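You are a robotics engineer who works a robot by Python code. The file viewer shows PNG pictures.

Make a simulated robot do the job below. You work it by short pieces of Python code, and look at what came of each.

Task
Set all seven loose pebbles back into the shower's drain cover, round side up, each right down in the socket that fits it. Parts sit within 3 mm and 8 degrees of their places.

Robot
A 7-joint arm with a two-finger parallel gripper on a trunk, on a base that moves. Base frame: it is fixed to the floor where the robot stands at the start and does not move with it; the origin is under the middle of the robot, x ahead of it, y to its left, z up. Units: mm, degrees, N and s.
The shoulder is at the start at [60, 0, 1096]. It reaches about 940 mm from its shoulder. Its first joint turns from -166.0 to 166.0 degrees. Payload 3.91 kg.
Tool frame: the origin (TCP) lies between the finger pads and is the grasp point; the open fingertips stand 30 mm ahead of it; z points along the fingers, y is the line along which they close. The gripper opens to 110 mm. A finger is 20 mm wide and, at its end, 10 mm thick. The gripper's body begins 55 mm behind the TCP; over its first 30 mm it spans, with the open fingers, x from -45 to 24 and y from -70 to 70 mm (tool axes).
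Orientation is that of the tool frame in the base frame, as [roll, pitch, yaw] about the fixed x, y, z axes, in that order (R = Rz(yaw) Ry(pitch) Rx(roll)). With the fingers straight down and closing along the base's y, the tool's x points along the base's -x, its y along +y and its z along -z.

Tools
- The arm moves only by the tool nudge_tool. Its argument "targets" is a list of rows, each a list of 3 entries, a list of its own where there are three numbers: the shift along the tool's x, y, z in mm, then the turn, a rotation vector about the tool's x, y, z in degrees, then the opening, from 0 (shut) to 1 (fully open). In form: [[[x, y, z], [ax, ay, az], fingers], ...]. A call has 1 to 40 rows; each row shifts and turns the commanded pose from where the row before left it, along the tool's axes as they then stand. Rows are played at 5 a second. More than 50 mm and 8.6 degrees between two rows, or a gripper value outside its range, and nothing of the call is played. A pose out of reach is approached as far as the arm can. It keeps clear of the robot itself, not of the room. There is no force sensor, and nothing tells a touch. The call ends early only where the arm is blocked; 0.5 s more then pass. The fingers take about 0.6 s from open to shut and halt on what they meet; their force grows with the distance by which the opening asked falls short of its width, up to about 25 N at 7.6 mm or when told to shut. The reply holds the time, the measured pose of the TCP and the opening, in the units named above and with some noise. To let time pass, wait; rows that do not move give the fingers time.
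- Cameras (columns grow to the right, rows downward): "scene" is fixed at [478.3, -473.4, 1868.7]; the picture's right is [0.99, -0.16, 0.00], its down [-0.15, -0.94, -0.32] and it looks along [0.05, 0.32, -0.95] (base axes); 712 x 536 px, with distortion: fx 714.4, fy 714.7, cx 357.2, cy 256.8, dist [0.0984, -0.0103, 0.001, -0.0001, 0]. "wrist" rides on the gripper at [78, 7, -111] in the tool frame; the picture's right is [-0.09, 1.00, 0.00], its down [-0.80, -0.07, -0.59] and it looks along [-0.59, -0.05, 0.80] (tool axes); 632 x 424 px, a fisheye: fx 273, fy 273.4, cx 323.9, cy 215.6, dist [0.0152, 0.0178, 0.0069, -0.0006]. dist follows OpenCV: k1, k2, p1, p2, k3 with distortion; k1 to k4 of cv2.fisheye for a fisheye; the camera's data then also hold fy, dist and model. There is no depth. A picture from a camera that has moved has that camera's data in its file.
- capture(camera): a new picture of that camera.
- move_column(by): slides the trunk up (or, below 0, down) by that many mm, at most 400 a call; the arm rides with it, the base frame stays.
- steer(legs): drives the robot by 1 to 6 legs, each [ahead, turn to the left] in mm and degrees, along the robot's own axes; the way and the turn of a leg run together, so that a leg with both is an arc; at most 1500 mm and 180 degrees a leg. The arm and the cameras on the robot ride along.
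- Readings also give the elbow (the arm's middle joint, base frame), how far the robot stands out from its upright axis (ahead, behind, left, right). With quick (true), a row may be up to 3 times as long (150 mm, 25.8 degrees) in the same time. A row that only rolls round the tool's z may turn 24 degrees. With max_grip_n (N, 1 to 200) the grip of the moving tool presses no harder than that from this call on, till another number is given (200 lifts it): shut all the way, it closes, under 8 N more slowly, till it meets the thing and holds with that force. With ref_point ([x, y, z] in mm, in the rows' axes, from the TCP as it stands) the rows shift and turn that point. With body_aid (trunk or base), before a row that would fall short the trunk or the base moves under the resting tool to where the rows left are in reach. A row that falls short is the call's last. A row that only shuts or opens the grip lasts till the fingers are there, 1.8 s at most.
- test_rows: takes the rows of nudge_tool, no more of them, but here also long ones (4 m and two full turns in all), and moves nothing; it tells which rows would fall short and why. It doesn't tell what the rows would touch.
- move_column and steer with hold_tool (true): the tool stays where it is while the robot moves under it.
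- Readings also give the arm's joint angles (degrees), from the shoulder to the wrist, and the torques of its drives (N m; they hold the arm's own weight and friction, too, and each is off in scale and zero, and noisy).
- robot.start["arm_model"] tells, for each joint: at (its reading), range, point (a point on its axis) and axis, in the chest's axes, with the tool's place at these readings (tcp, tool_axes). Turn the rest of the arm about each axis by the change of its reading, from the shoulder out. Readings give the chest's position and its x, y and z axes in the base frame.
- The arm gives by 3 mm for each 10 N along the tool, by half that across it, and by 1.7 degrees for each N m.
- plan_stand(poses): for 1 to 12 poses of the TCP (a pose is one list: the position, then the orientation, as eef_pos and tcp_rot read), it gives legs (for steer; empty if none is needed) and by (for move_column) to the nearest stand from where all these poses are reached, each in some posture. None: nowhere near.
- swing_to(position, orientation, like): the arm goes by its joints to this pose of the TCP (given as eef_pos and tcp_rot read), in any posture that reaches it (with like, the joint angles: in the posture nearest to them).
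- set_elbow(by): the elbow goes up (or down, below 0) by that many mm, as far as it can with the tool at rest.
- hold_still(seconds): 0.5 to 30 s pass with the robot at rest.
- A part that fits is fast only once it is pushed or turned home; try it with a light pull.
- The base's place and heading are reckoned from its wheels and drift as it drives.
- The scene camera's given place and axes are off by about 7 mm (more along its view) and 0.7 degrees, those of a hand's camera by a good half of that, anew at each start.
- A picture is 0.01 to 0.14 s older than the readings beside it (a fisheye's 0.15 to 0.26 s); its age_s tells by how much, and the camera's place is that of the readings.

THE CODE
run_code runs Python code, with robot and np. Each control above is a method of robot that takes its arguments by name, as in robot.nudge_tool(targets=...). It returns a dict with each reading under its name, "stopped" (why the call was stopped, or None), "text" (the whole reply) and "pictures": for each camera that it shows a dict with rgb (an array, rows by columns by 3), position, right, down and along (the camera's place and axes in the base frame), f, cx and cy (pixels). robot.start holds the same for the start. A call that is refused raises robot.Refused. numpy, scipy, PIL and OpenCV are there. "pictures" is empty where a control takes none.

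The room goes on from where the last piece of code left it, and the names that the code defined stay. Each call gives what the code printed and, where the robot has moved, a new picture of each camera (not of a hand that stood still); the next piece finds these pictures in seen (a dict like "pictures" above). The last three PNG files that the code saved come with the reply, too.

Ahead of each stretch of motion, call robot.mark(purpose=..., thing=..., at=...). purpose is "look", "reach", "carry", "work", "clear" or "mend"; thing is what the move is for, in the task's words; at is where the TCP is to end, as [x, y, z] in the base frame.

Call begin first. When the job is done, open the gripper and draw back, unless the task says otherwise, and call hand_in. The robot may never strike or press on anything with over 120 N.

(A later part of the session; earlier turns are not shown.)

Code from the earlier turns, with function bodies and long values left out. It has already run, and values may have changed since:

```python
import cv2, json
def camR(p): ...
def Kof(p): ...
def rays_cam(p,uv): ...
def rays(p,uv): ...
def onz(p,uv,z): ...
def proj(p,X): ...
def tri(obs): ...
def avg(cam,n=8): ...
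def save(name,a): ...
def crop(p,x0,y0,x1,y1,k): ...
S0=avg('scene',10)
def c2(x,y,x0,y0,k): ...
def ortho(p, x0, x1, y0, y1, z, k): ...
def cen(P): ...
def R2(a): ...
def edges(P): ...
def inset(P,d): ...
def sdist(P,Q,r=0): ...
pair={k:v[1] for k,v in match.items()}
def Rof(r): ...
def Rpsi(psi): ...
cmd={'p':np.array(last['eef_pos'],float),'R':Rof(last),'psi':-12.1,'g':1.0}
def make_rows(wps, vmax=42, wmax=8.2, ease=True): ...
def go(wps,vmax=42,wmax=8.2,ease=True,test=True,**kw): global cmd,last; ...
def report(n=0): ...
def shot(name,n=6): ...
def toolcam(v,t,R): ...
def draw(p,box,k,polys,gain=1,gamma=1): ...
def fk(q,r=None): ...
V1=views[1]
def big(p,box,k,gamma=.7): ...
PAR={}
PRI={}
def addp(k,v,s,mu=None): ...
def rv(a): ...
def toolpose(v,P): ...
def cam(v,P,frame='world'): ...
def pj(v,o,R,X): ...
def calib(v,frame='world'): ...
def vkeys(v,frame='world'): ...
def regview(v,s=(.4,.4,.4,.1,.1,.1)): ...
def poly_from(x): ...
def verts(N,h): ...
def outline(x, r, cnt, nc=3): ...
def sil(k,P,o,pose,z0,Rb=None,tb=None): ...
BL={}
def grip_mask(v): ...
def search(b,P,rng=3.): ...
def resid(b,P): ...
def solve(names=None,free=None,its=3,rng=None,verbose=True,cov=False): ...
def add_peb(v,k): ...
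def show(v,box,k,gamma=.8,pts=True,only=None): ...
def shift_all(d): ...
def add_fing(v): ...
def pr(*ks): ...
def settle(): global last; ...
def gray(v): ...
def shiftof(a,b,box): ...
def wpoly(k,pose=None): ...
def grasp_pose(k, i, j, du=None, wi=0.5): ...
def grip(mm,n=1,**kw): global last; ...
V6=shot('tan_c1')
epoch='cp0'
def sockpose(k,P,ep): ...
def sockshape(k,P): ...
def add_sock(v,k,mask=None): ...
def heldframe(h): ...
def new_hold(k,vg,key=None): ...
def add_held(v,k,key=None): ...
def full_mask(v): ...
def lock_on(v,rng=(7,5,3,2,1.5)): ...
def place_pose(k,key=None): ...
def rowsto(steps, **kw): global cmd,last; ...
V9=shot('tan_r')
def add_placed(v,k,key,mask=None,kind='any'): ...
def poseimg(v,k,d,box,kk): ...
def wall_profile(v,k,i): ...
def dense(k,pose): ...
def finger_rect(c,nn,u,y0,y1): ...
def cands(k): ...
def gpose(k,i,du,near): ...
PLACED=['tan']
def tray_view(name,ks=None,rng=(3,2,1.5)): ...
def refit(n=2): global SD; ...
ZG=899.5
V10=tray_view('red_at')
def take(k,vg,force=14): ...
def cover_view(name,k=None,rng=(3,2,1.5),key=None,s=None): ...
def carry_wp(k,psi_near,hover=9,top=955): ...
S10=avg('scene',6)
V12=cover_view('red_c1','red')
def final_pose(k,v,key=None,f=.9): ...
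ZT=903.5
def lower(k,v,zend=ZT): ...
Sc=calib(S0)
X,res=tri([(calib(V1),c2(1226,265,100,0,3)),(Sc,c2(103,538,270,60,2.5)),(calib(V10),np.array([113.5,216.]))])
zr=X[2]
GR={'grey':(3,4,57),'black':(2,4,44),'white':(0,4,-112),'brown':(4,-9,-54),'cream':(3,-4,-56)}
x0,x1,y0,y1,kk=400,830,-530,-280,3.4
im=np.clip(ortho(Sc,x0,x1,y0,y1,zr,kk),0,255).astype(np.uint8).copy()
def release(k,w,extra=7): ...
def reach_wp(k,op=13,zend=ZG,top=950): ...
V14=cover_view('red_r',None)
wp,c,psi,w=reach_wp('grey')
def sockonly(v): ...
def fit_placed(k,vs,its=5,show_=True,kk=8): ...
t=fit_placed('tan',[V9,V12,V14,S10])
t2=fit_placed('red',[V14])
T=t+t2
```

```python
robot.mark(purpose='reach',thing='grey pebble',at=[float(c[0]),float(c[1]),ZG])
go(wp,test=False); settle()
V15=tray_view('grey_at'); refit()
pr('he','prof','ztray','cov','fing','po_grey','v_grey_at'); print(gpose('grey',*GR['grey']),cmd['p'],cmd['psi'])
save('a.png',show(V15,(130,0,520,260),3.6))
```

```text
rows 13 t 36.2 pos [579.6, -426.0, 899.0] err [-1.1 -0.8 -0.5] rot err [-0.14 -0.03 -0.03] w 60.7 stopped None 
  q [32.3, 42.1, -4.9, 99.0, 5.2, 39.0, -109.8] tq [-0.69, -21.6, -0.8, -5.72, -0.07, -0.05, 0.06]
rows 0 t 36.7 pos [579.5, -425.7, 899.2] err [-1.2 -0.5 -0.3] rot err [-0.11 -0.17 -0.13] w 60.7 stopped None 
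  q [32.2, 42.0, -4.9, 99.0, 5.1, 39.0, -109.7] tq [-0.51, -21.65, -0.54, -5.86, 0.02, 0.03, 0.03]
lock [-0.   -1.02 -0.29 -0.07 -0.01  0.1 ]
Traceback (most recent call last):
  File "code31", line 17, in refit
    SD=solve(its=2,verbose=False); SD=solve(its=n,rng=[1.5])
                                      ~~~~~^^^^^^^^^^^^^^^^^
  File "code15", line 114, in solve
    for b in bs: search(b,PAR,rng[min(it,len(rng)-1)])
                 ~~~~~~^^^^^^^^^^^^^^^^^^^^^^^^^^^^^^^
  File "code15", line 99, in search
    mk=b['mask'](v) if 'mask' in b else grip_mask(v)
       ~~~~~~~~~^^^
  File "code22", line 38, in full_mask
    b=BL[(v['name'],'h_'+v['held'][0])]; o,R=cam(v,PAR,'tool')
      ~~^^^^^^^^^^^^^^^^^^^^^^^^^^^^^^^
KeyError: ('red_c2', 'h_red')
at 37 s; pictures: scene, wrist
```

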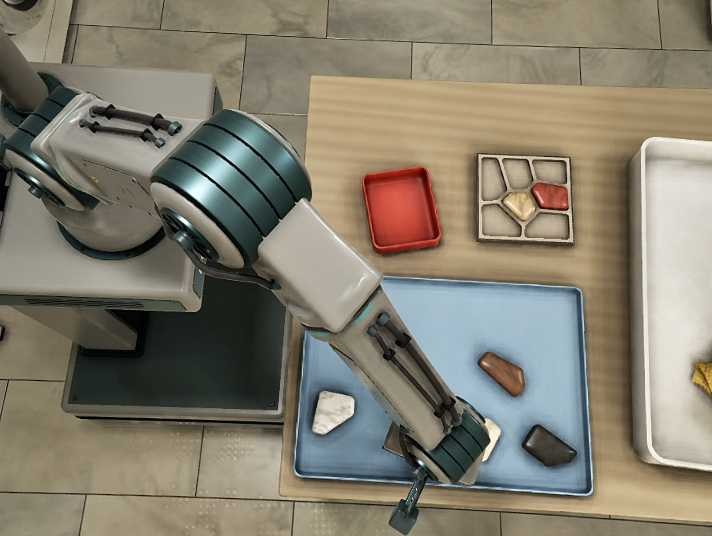

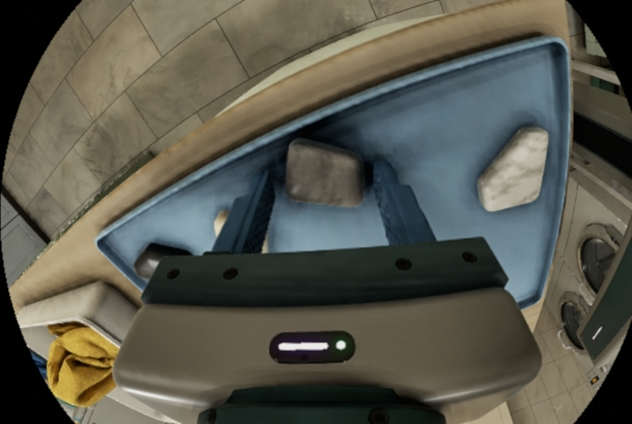

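```python
def full_mask2(v):
    m=grip_mask(v).copy(); ex=np.zeros_like(m)
    if 'held' in v:
        o,R=cam(v,PAR,'tool'); Rb,tb=heldframe(PAR[v['held'][1]]); X=sil(v['held'][0],PAR,o,np.zeros(3),0.,Rb,tb)[0]
        cv2.fillConvexPoly(ex,cv2.convexHull(np.round(pj(v,o,R,X)).astype(np.int32)),1)
    for k in v.get('placed',[]):
        o,R=cam(v,PAR); X=sil(k,PAR,o,sockpose(k,PAR,v['epoch']),PAR['cov'][0]-5)[0]; X[:,2]=np.maximum(X[:,2],PAR['cov'][0])
        cv2.fillConvexPoly(ex,cv2.convexHull(np.round(pj(v,o,R,X)).astype(np.int32)),1)
    return m|cv2.dilate(ex,np.ones((7,7),np.uint8))
for b in BL.values():
    if b.get('mask') is full_mask: b['mask']=full_mask2
full_mask=full_mask2
for k in PAR:
    if k.startswith('v_') and k not in('v_afterdrive',): PRI[k][1][:]=np.maximum(PRI[k][1],[.55,.55,.45,.12,.12,.15])
def regview(v,s=(.55,.55,.45,.12,.12,.15)): addp('v_'+v['name'],np.zeros(6),s)
refit()
pr('he','prof','ztray','cov','fing','po_grey','v_grey_at'); print(gpose('grey',*GR['grey']),cmd['p'],cmd['psi'])
save('a.png',show(V15,(130,60,560,290),3.4,gamma=.6))
```

```text
n 5098 median abs px 0.1 step 0.111
he [ 1.99  0.72 -4.15 -0.09 -0.01 -0.05] sd [0.27 0.19 0.6  0.05 0.06 0.06]
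prof [9.82 6.71 3.02 7.45] sd [0.36 2.94 0.86 0.21]
ztray [863.96] sd [0.68]
cov [871.95   0.94   5.19] sd [0.65 0.06 0.12]
fing [10.13  9.04 30.04  0.6 ] sd [0.27 0.31 0.3  0.13]
po_grey [ 578.12 -427.87  -33.22] sd [1.33 1.58 1.88]
v_grey_at [-0.09 -0.54 -0.17 -0.05 -0.02  0.07] sd [0.3  0.36 0.29 0.11 0.1  0.08]
(array([ 580.49845349, -424.8209388 ]), np.float64(57.424392514066426), np.float64(47.676532085540956)) [ 580.67423812 -425.21252419  899.5       ] 57.73276519233809
at 37 s; pictures: a.png
```

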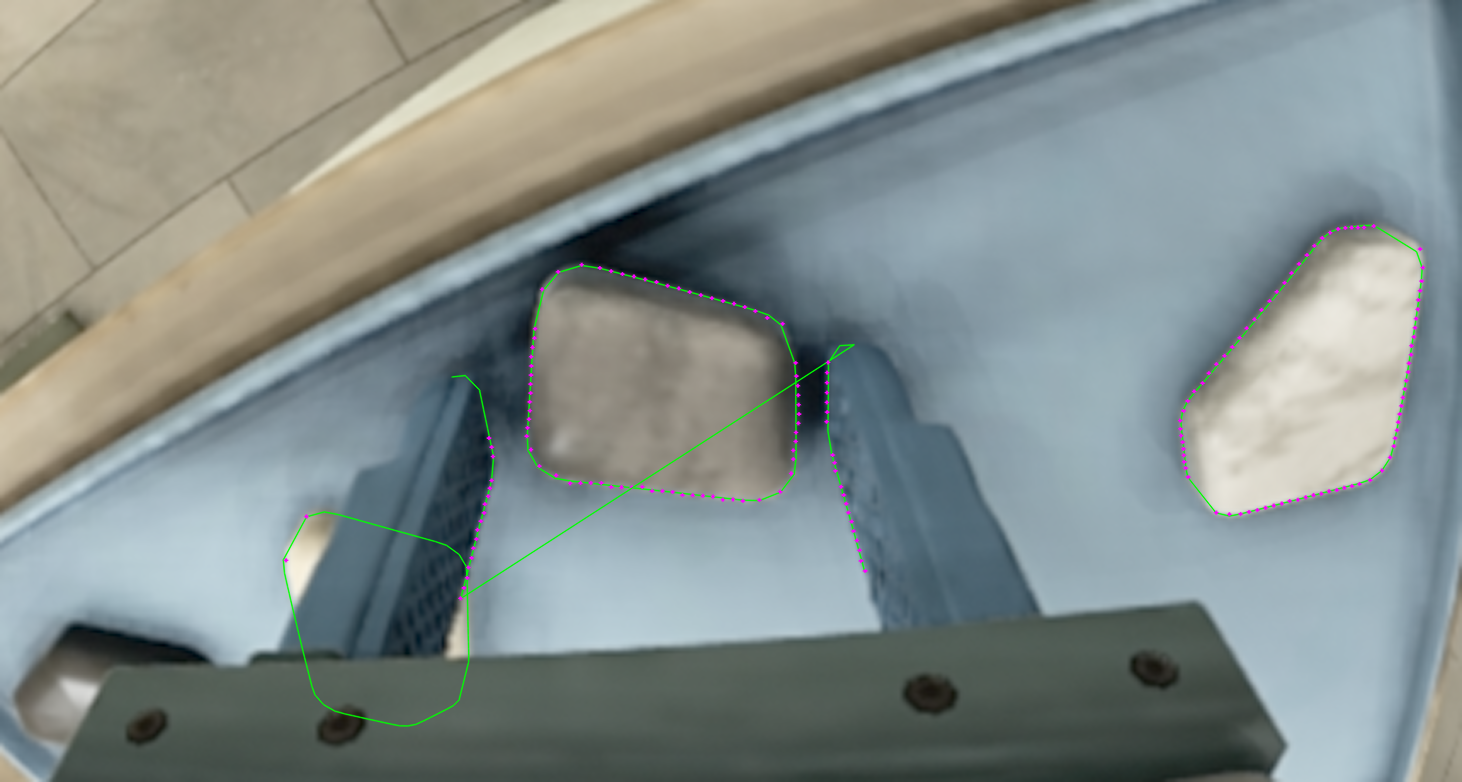

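```python
Sc=calib(S0)
X,res=tri([(calib(V6),np.array([571,260.])),(Sc,np.array([652,459.])),(calib(V12),np.array([79,324.]))]); print(X,res)
print(onz(Sc,[[641,150],[643,250],[647,400],[630,170],[631,300]],X[2]).round(0))
V16=take('grey',V15)
wp=carry_wp('grey',90); print(wp[-1]); go(wp,test='only')
save('a.png',show(V16,(240,120,410,240),6))
```

```text
[ 856.88418438 -480.53739571  910.38634407] [array([-1.6, -0.3]), array([0.5, 0.4]), array([0.1, 1.4])]
[[ 970.  -63.  910.]
 [ 929. -211.  910.]
 [ 873. -409.  910.]
 [ 946.  -91.  910.]
 [ 892. -278.  910.]]
rows 1 t 37.7 pos [579.6, -425.9, 899.1] err [-1.1 -0.7 -0.4] rot err [-0.11 -0.17 -0.13] w 47.1 stopped None 
  q [32.2, 42.1, -5.0, 99.0, 5.1, 39.0, -109.7] tq [-0.62, -20.8, -0.61, -6.3, -0.01, 0.05, 0.06]
held [  3.41  -0.42  87.55 -35.48  -0.19  -0.32] from [  3.08  -0.99  88.97 -35.37   0.     0.  ]
([np.float64(849.7139640518719), np.float64(-52.16544970287192), np.float64(916.4334235174776)], np.float64(91.50428196626598), 0)
14 every row is in reach
at 38 s; pictures: scene, wrist, a.png
```

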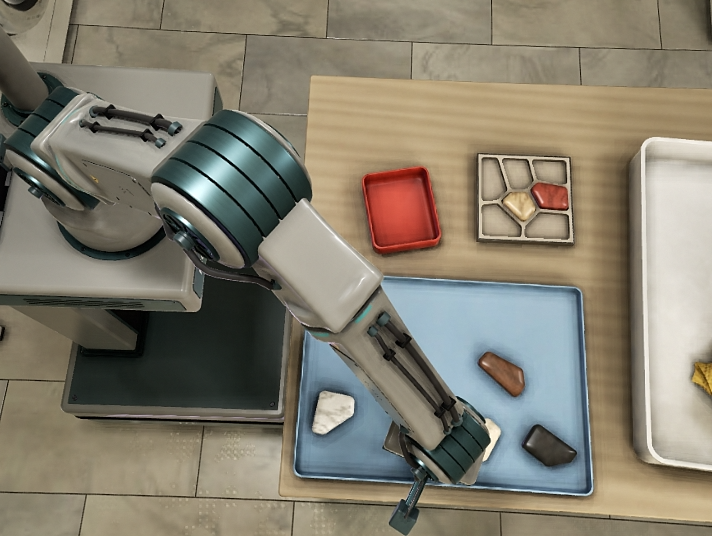

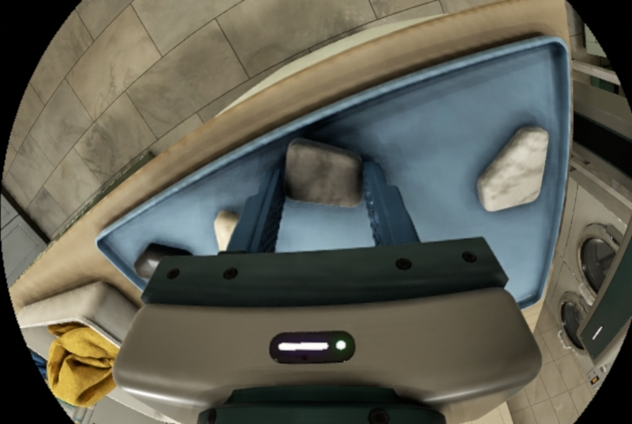

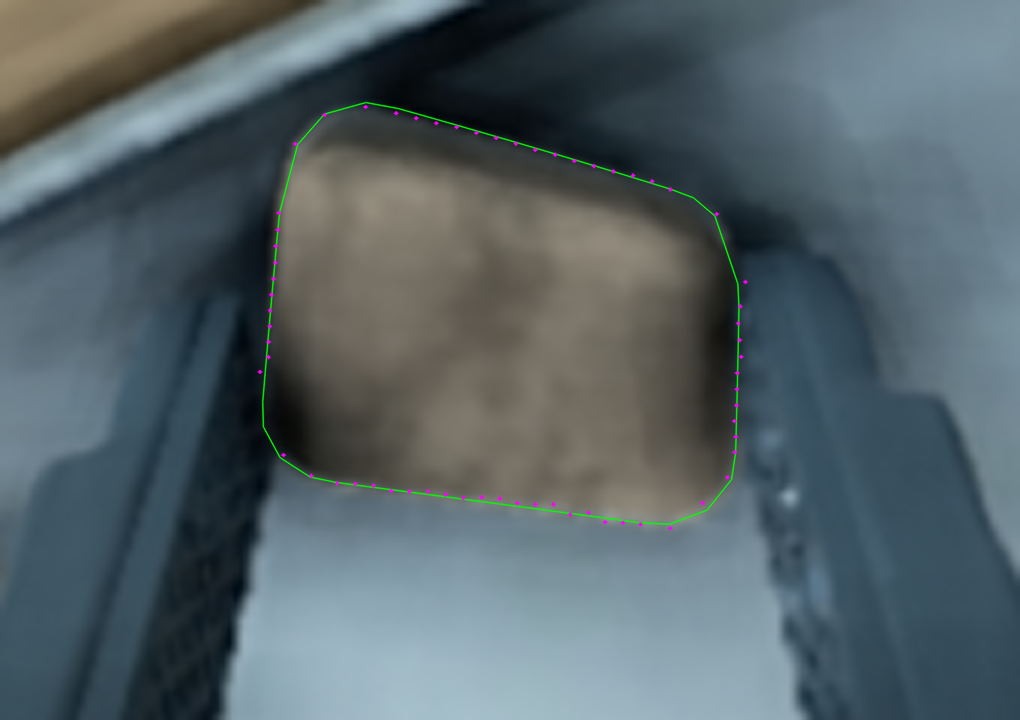

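```python
def carry(k,wp):
    q=wp[-1][0]; robot.mark(purpose='carry',thing=k+' pebble',at=[float(q[0]),float(q[1]),ZT])
    go(wp,test=False); settle(); BL.pop((k+'_held','h_'+k),None); print('before',PAR['h_'+k].round(2))
    v=cover_view(k+'_c1',k); print('after ',PAR['h_'+k].round(2)); refit()
    pr('he','prof','ztray','cov','h_'+k,'v_'+k+'_c1'); print(final_pose(k,v),cmd['p'],cmd['psi'])
    save('a.png',show(v,(170,0,490,260),4.5)); return v
V17=carry('grey',wp)
```

```text
rows 14 t 41.0 pos [847.8, -51.1, 916.0] err [-1.9  1.1 -0.4] rot err [ 0.  -0.1  0.1] w 47.0 stopped None 
  q [-7.8, 52.0, 4.0, 74.8, -3.9, 53.2, -91.2] tq [-0.42, -25.44, 0.67, -6.87, 0.02, 0.03, 0.05]
rows 0 t 41.5 pos [847.8, -51.4, 916.2] err [-1.9  0.8 -0.2] rot err [ 0.  -0.1  0.1] w 47.0 stopped None 
  q [-7.8, 52.0, 3.9, 74.8, -3.9, 53.3, -91.2] tq [-0.43, -25.61, 0.5, -7.21, 0.02, 0.06, 0.03]
before [  3.41  -0.42  87.55 -35.48  -0.19  -0.32]
lock [-1.03  0.58 -0.82  0.2  -0.16  0.07]
after  [ 3.410e+00 -7.400e-01  8.879e+01 -3.559e+01  3.000e-02 -4.200e-01]
n 5420 median abs px 0.101 step 0.058
he [ 2.05  0.86 -4.1  -0.06 -0.06 -0.02] sd [0.25 0.18 0.59 0.04 0.06 0.06]
prof [9.72 6.59 3.11 7.44] sd [0.36 2.93 0.86 0.21]
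ztray [864.06] sd [0.68]
cov [872.08   0.94   5.19] sd [0.64 0.06 0.12]
h_grey [ 3.300e+00 -9.100e-01  8.901e+01 -3.549e+01 -8.000e-02 -2.900e-01] sd [1.34 1.26 1.88 0.71 0.62 0.64]
v_grey_c1 [-0.76  0.41 -0.64  0.13 -0.11  0.05] sd [0.26 0.32 0.25 0.09 0.09 0.06]
(array([851.12914999, -52.73628266]), np.float64(89.95679689901704), np.float64(908.1412594806401)) [849.71396405 -52.1654497  916.43342352] 91.50428196626598
at 41 s; pictures: scene, wrist, a.png
```

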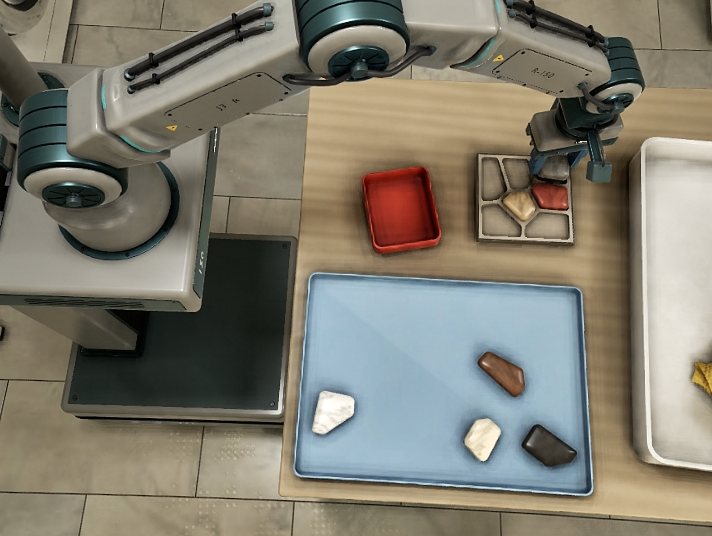

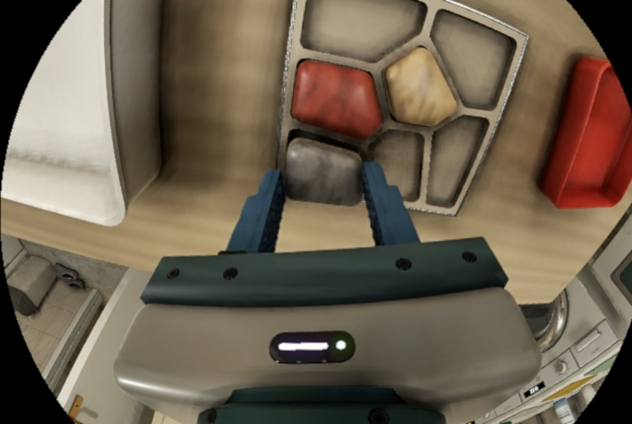

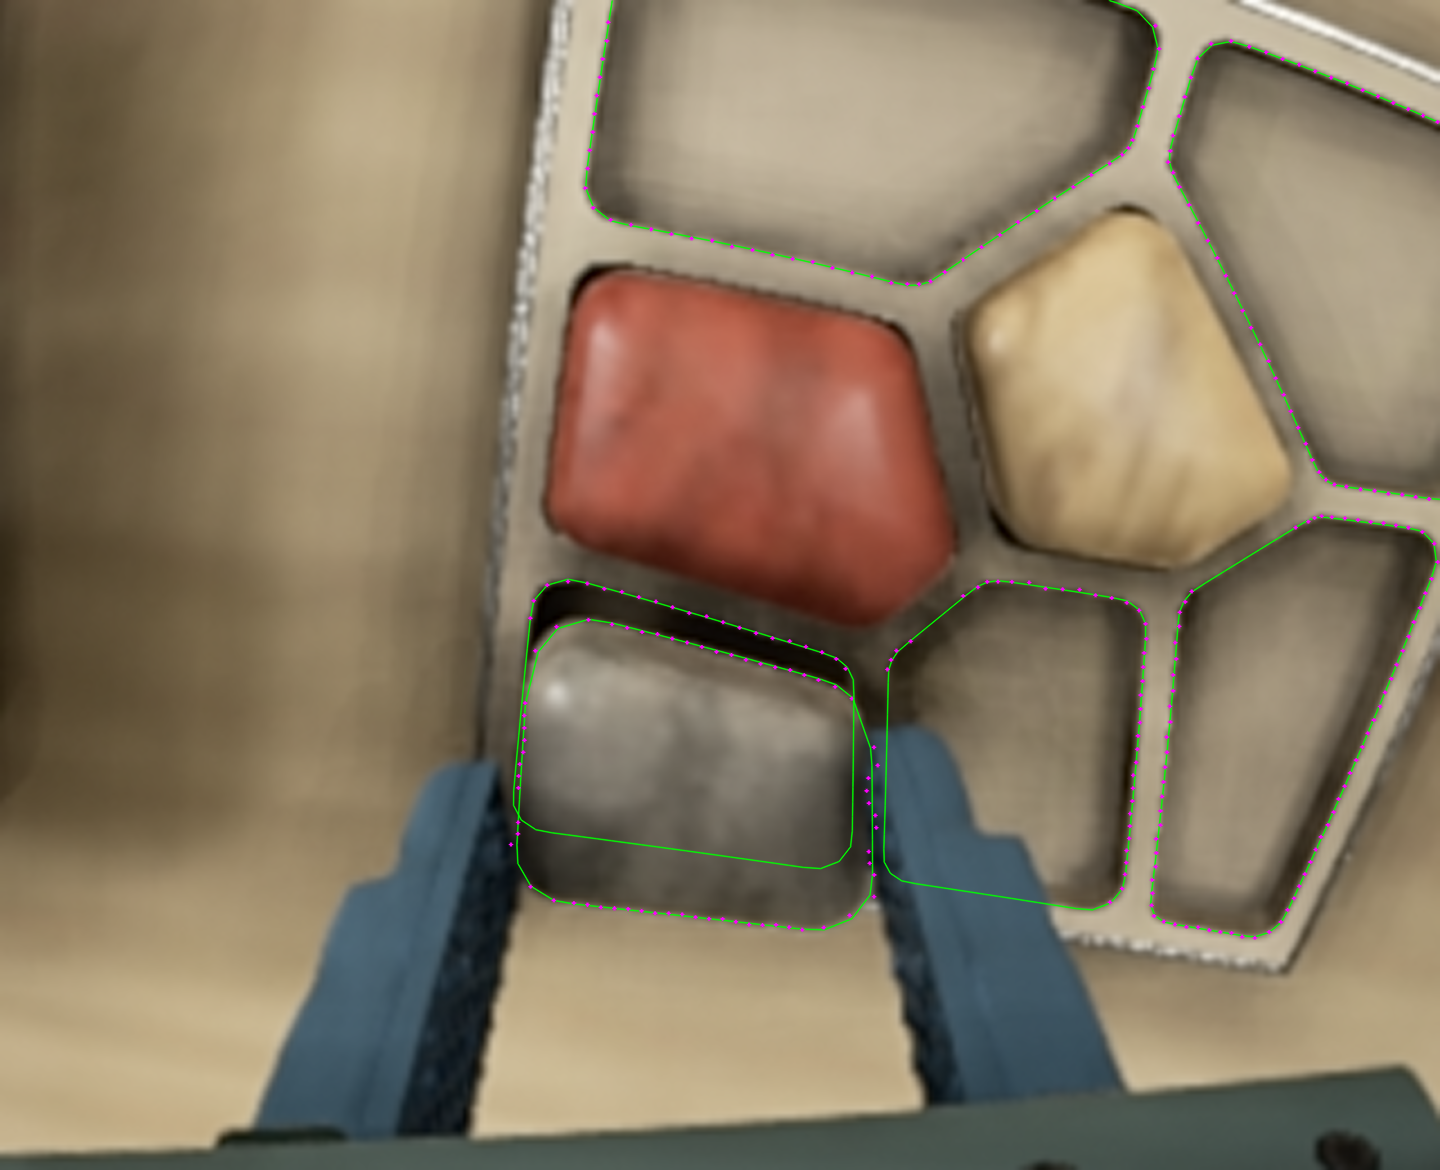

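```python
def seat(k,v,zend=None):
    zend=ZT-.7*PAR['v_'+v['name']][2] if zend is None else zend
    xy,psi=lower(k,v,zend)
    u=cover_view(k+'_c2',None,s=[.6,.6,2,.15,.15,.2]) if False else None
    u=shot(k+'_c2'); regview(u,[.6,.6,2,.15,.15,.2]); u['placed']=list(PLACED); u['epoch']=epoch; u['held']=(k,'h_'+k)
    for o in pair:
        if o not in PLACED: add_sock(u,o,full_mask)
    lock_on(u,(3,2,1.5))
    o,R=cam(u,PAR,'tool'); Rb,tb=heldframe(PAR['h_'+k]); X=sil(k,PAR,o,np.zeros(3),0.,Rb,tb)[0]; box=(250,100,400,245)
    save('a.png',np.hstack([draw(u,box,5,[(pj(u,o,R,X),(0,255,0),'closed')],gamma=.7),draw(u,box,5,[],gamma=.7)])); return u
V18=seat('grey',V17)
```

```text
rows 5 t 42.7 pos [851.2, -52.4, 904.6] err [0.1 0.3 0.7] rot err [ 0.   -0.1   0.14] w 47.0 stopped None 
  q [-7.9, 53.3, 3.6, 74.3, -3.7, 52.4, -89.9] tq [-0.78, -25.56, 0.4, -7.07, -0.04, 0.04, 0.04]
rows 0 t 43.2 pos [851.2, -52.4, 904.6] err [0.1 0.3 0.7] rot err [ 0.   -0.1   0.14] w 47.0 stopped None 
  q [-7.9, 53.3, 3.6, 74.3, -3.7, 52.4, -89.9] tq [-0.57, -25.12, 0.6, -6.99, 0.0, 0.02, 0.03]
lock [-0.16  0.03  0.04  0.15 -0.17  0.1 ]
at 43 s; pictures: scene, wrist, a.png
```

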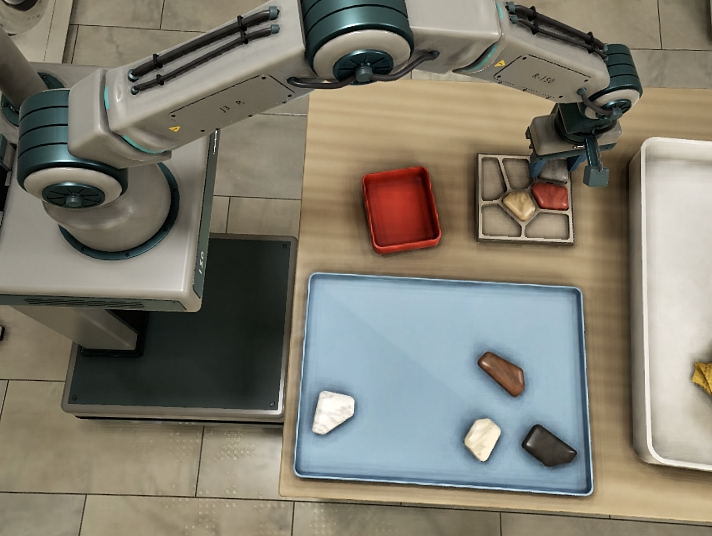

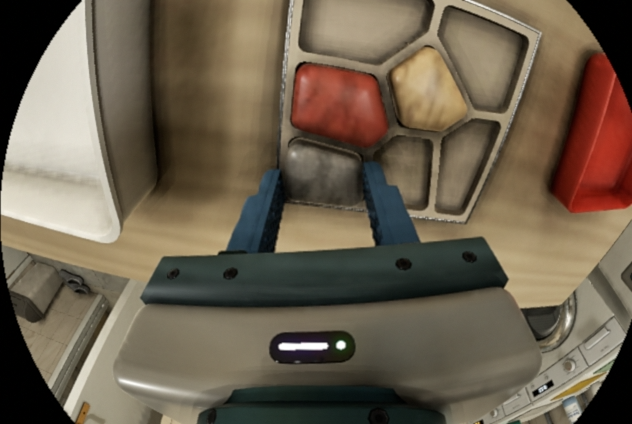

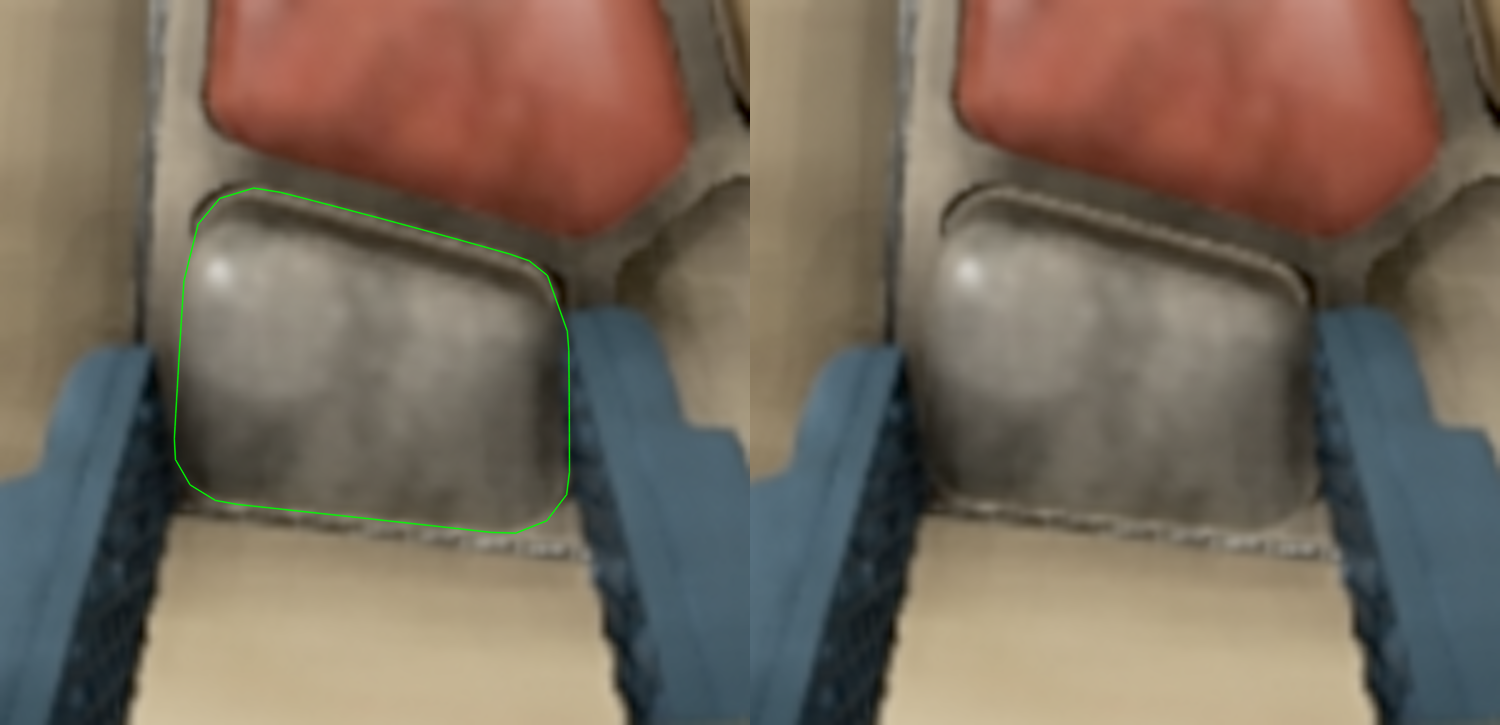

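```python
release('grey',47)
V19=cover_view('grey_r',None,s=[.6,.6,2,.15,.15,.2])
save('b.png',draw(V19,(250,40,480,230),6,[],gamma=.8))
wp,c,psi,w=reach_wp('black',op=11,zend=924)
robot.mark(purpose='reach',thing='black pebble',at=[float(c[0]),float(c[1]),ZG])
t=go(wp,test='only')
if 'every row' in t['text']:
    go(wp,test=False); settle()
    V20=tray_view('black_in'); refit()
    pr('po_black','v_black_in'); print(gpose('black',*GR['black']),cmd['p'],cmd['psi'])
    save('a.png',show(V20,(130,30,520,260),3.6,gamma=.7))
```

```text
rows 6 t 45.3 pos [852.4, -53.0, 927.1] err [ 1.3 -0.3  1.2] rot err [ 0.   -0.1   0.14] w 54.6 stopped None 
  q [-7.9, 51.4, 3.8, 74.0, -3.7, 54.6, -89.8] tq [-0.41, -24.47, 0.7, -7.37, -0.01, 0.11, -0.01]
lock [-0.04  0.28 -0.57  0.13 -0.16  0.11]
12 every row is in reach
rows 12 t 48.2 pos [744.8, -444.3, 923.5] err [-2.3  0.1 -0.5] rot err [ 0.21 -0.08  0.25] w 73.3 stopped None 
  q [22.6, 58.2, -7.6, 60.8, 7.5, 61.5, -86.2] tq [-0.84, -26.78, -1.04, -7.2, -0.07, -0.04, 0.02]
rows 0 t 48.7 pos [744.8, -444.2, 923.7] err [-2.3  0.2 -0.3] rot err [-0.   -0.14  0.25] w 73.3 stopped None 
  q [22.6, 58.1, -7.6, 60.9, 7.5, 61.5, -86.2] tq [-0.6, -26.59, -0.91, -7.37, -0.02, 0.04, 0.03]
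lock [-0.03  0.13 -0.38  0.16 -0.1   0.5 ]
n 6139 median abs px 0.101 step 0.084
po_black [ 742.55 -444.72  144.65] sd [1.45 1.19 1.73]
v_black_in [-0.14  0.11 -0.11  0.02 -0.09  0.33] sd [0.32 0.3  0.29 0.1  0.11 0.09]
(array([ 747.29135574, -444.54649349]), np.float64(43.57025986348097), np.float64(62.537829185658964)) [ 747.12102461 -444.38641702  924.        ] 43.64919148457278
at 49 s; pictures: scene, wrist, b.png, a.png
```

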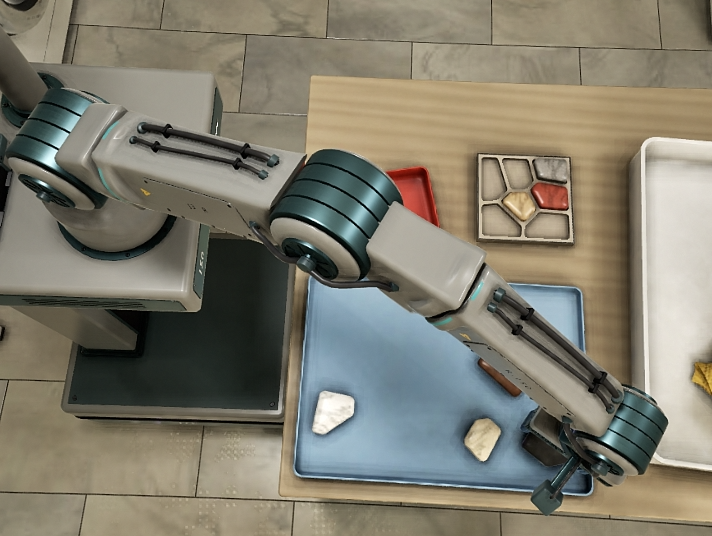

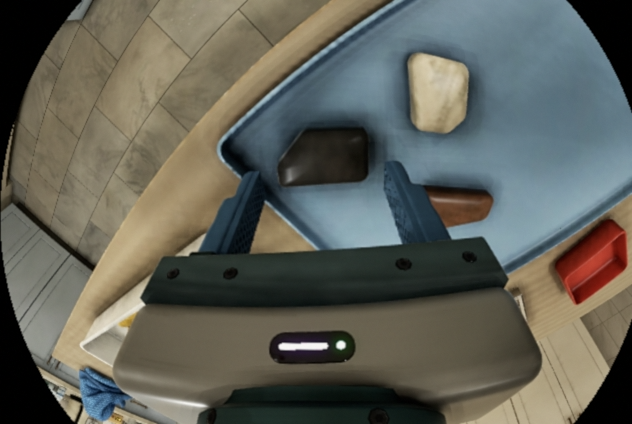

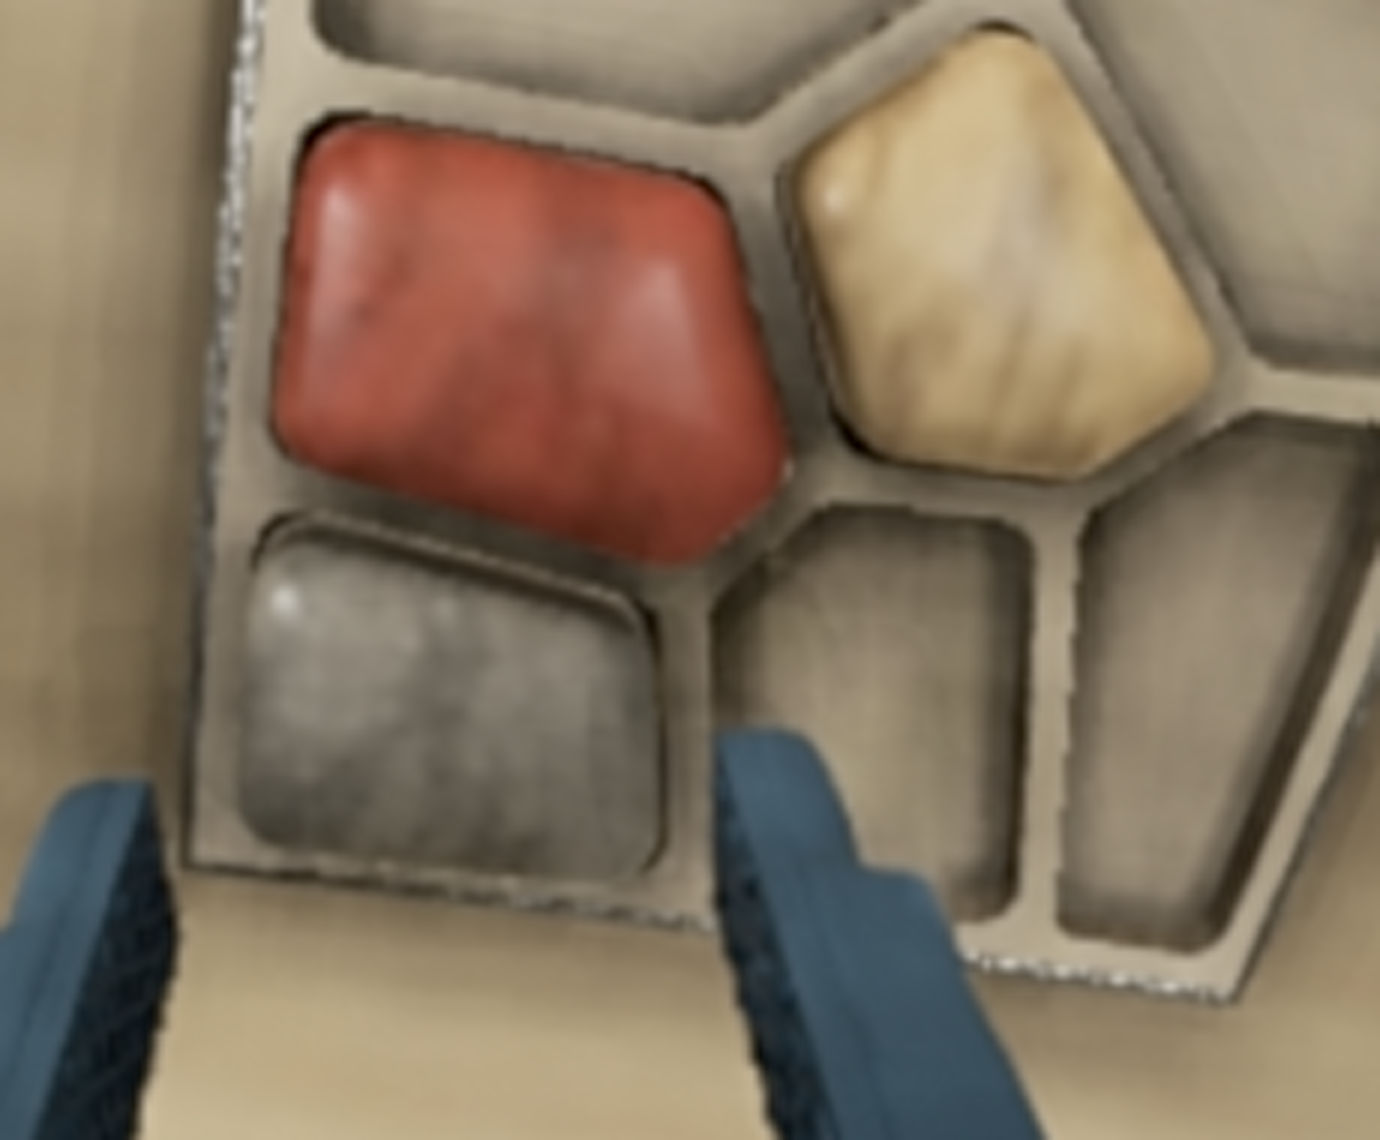

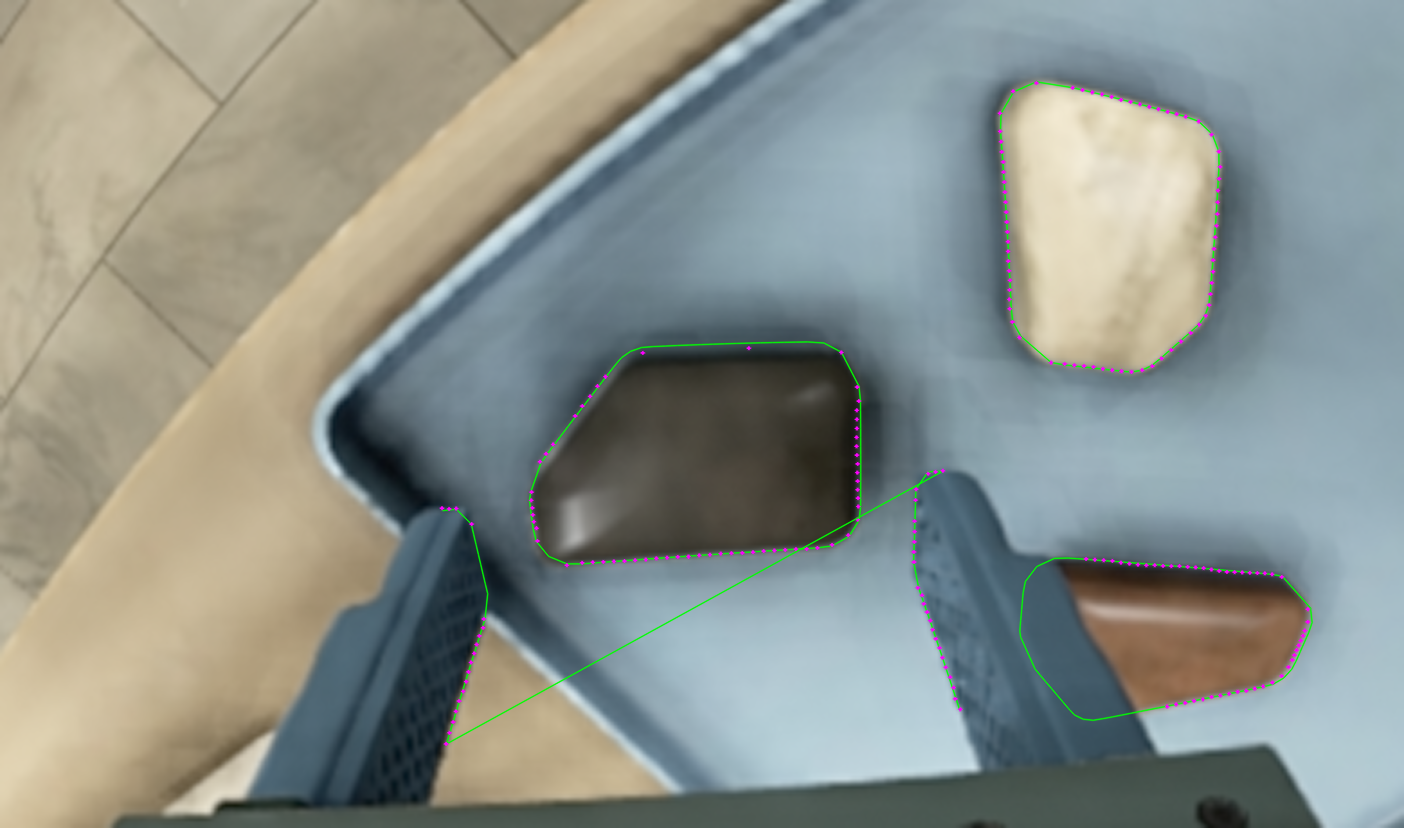

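```python
Sc=calib(S0); Wc=calib(V20)
X,res=tri([(Wc,c2(320,432,130,30,3.6)),(Sc,np.array([590.6,492.3])),(calib(V15),np.array([97.5,242.]))]); print(X,res)
tiles=[]
for p,z in[(Wc,X[2]),(Sc,X[2])]:
    x0,x1,y0,y1,kk=700,820,-520,-400,6
    im=np.clip(255*(np.clip(ortho(p,x0,x1,y0,y1,z,kk),0,255)/255)**.7,0,255).astype(np.uint8).copy()
    c,ps,w=gpose('black',*GR['black']); u=R2(ps)[:,0]; nn=R2(ps)[:,1]
    for sg in(-1,1):
        q=np.array([c+a*u+sg*b*nn for a,b in[(-10,w/2+5.5),(10,w/2+5.5),(10,w/2+15.5),(-10,w/2+15.5)]])
        cv2.polylines(im,[np.round(np.c_[(q[:,0]-x0)*kk,(y1-q[:,1])*kk]).astype(np.int32)],True,(255,0,0),1)
    tiles.append(im)
save('a.png',np.hstack(tiles))
```

```text
[ 783.12102813 -507.80059436  869.23224491] [array([ 0.3, -0.3]), array([ 0. , -0.5]), array([-0.6, -0.4])]
at 49 s; pictures: a.png
```

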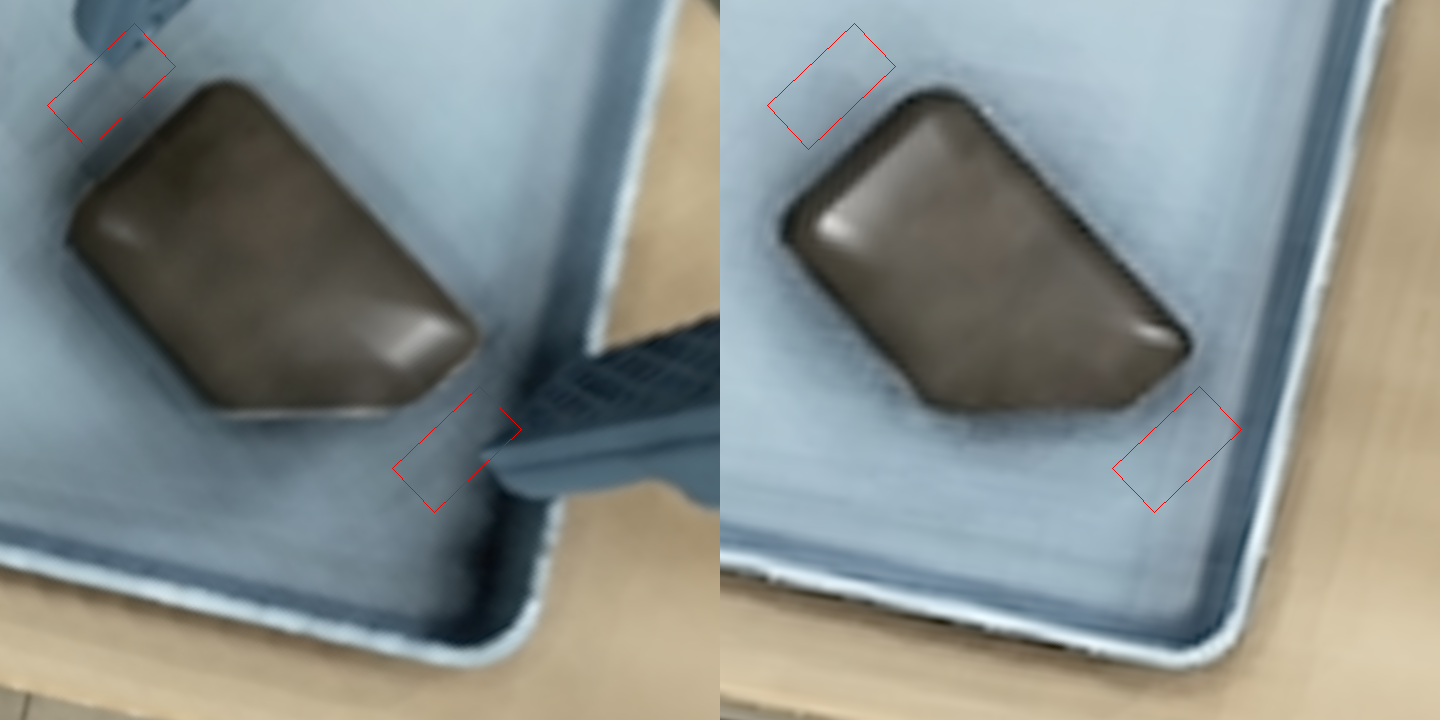

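```python
c,psi,w=gpose('black',*GR['black'])
go([([*c,ZG],psi,w+11)],vmax=11,test=False); settle()
V21=tray_view('black_at'); print(PAR['v_black_at'].round(2))
V22=take('black',V21)
wp=carry_wp('black',-102); print(wp[-1]); go(wp,test='only')
save('a.png',show(V22,(240,120,410,240),6,gamma=.6))
```

```text
rows 4 t 49.9 pos [746.3, -444.0, 899.2] err [-1.   0.5 -0.3] rot err [ 0.07 -0.07  0.03] w 73.3 stopped None 
  q [22.7, 60.2, -7.4, 61.0, 7.6, 59.2, -85.8] tq [-0.34, -26.52, -0.84, -7.29, -0.03, 0.0, 0.04]
rows 0 t 50.4 pos [746.2, -443.9, 899.3] err [-1.1  0.6 -0.2] rot err [ 0.07 -0.07  0.03] w 73.3 stopped None 
  q [22.7, 60.2, -7.4, 61.0, 7.6, 59.2, -85.8] tq [-0.54, -26.78, -0.89, -7.3, -0.01, 0.05, 0.03]
lock [ 0.33  0.2  -0.77  0.26 -0.05  0.13]
[ 0.33  0.2  -0.77  0.26 -0.05  0.13]
rows 1 t 51.6 pos [746.3, -443.9, 899.6] err [-1.   0.6  0.1] rot err [ 0.14 -0.    0.03] w 62.7 stopped None 
  q [22.7, 60.2, -7.4, 60.9, 7.6, 59.4, -85.8] tq [-0.56, -27.23, -0.95, -7.72, -0.01, 0.04, 0.03]
held [ 4.160e+00 -3.170e+00 -7.883e+01 -3.475e+01  1.700e-01 -6.000e-02] from [  4.05  -3.14 -79.05 -34.74   0.     0.  ]
([np.float64(820.3251617208002), np.float64(-146.10570913654445), np.float64(915.8986920852929)], np.float64(-102.66113811768636), 0)
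20 every row is in reach
at 52 s; pictures: scene, wrist, a.png
```

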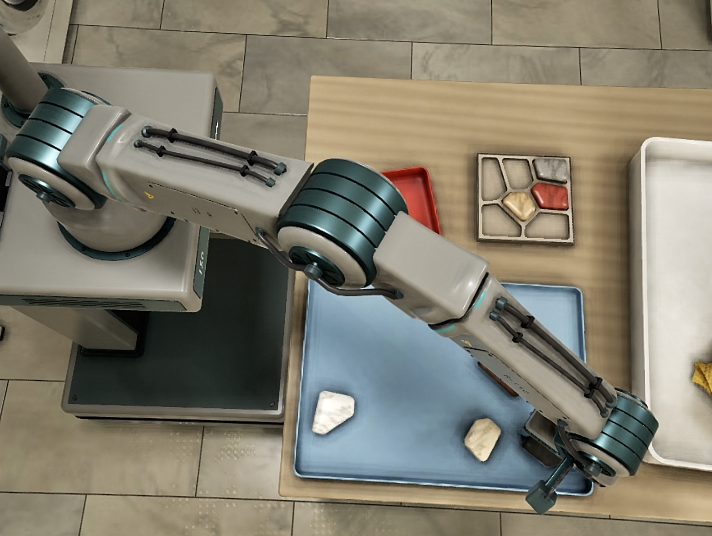

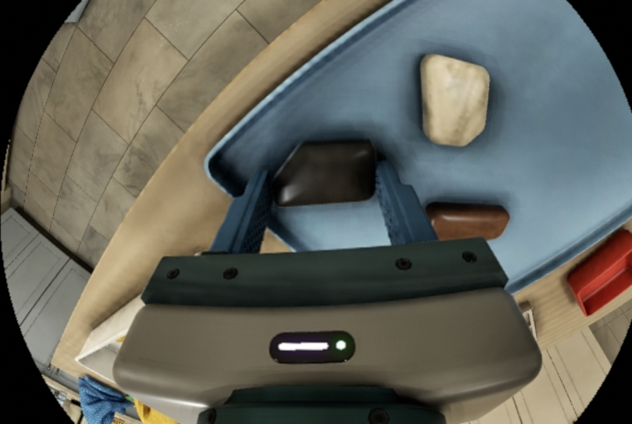

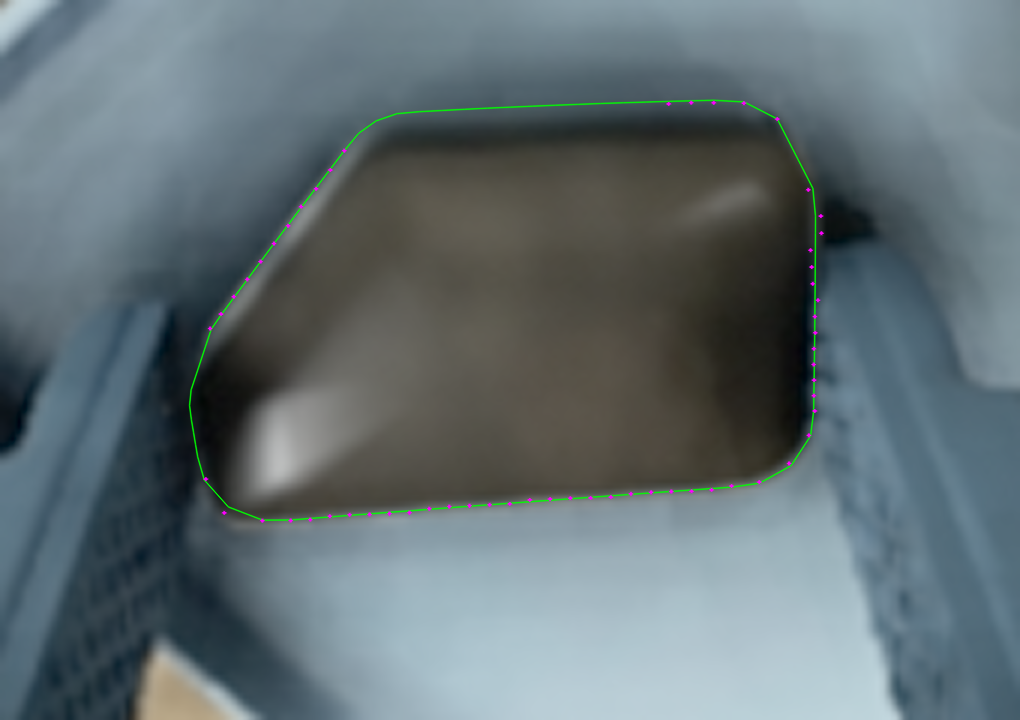

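```python
V23=carry('black',wp)
save('b.png',draw(V23,(240,100,410,240),7,[],gamma=.6))
```

```text
rows 20 t 56.1 pos [820.7, -145.9, 915.2] err [ 0.4  0.2 -0.7] rot err [-0.04 -0.2  -0.04] w 62.7 stopped None 
  q [-23.3, 55.5, -37.6, 80.0, 36.9, 56.8, 68.1] tq [-0.75, -24.68, -5.33, -6.29, -0.05, -0.03, 0.03]
rows 0 t 56.6 pos [820.8, -146.0, 915.6] err [ 0.5  0.1 -0.3] rot err [-0.19 -0.37  0.06] w 62.7 stopped None 
  q [-23.3, 55.5, -37.6, 80.0, 36.9, 56.8, 68.0] tq [-0.49, -24.55, -5.12, -6.25, 0.02, 0.07, 0.0]
before [ 4.160e+00 -3.170e+00 -7.883e+01 -3.475e+01  1.700e-01 -6.000e-02]
lock [ 0.59  0.16 -0.34  0.03 -0.21  0.02]
after  [  4.14  -3.02 -78.43 -34.78  -0.3    0.21]
n 6590 median abs px 0.101 step 0.08
he [ 2.1   0.72 -4.07 -0.08 -0.09 -0.08] sd [0.21 0.16 0.57 0.04 0.05 0.05]
prof [9.73 6.14 3.11 7.46] sd [0.35 2.92 0.82 0.18]
ztray [864.05] sd [0.64]
cov [872.4    0.91   5.18] sd [0.62 0.06 0.1 ]
h_black [  4.02  -3.09 -78.65 -35.08  -0.16   0.22] sd [1.21 1.18 1.71 0.67 0.59 0.64]
v_black_c1 [ 0.54  0.11 -0.31  0.02 -0.13  0.01] sd [0.22 0.23 0.26 0.09 0.1  0.07]
(array([ 819.92712927, -146.00418695]), np.float64(-102.89274784767902), np.float64(907.7556560981878)) [ 820.32516172 -146.10570914  915.89869209] -102.66113811768636
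at 57 s; pictures: scene, wrist, a.png, b.png
```

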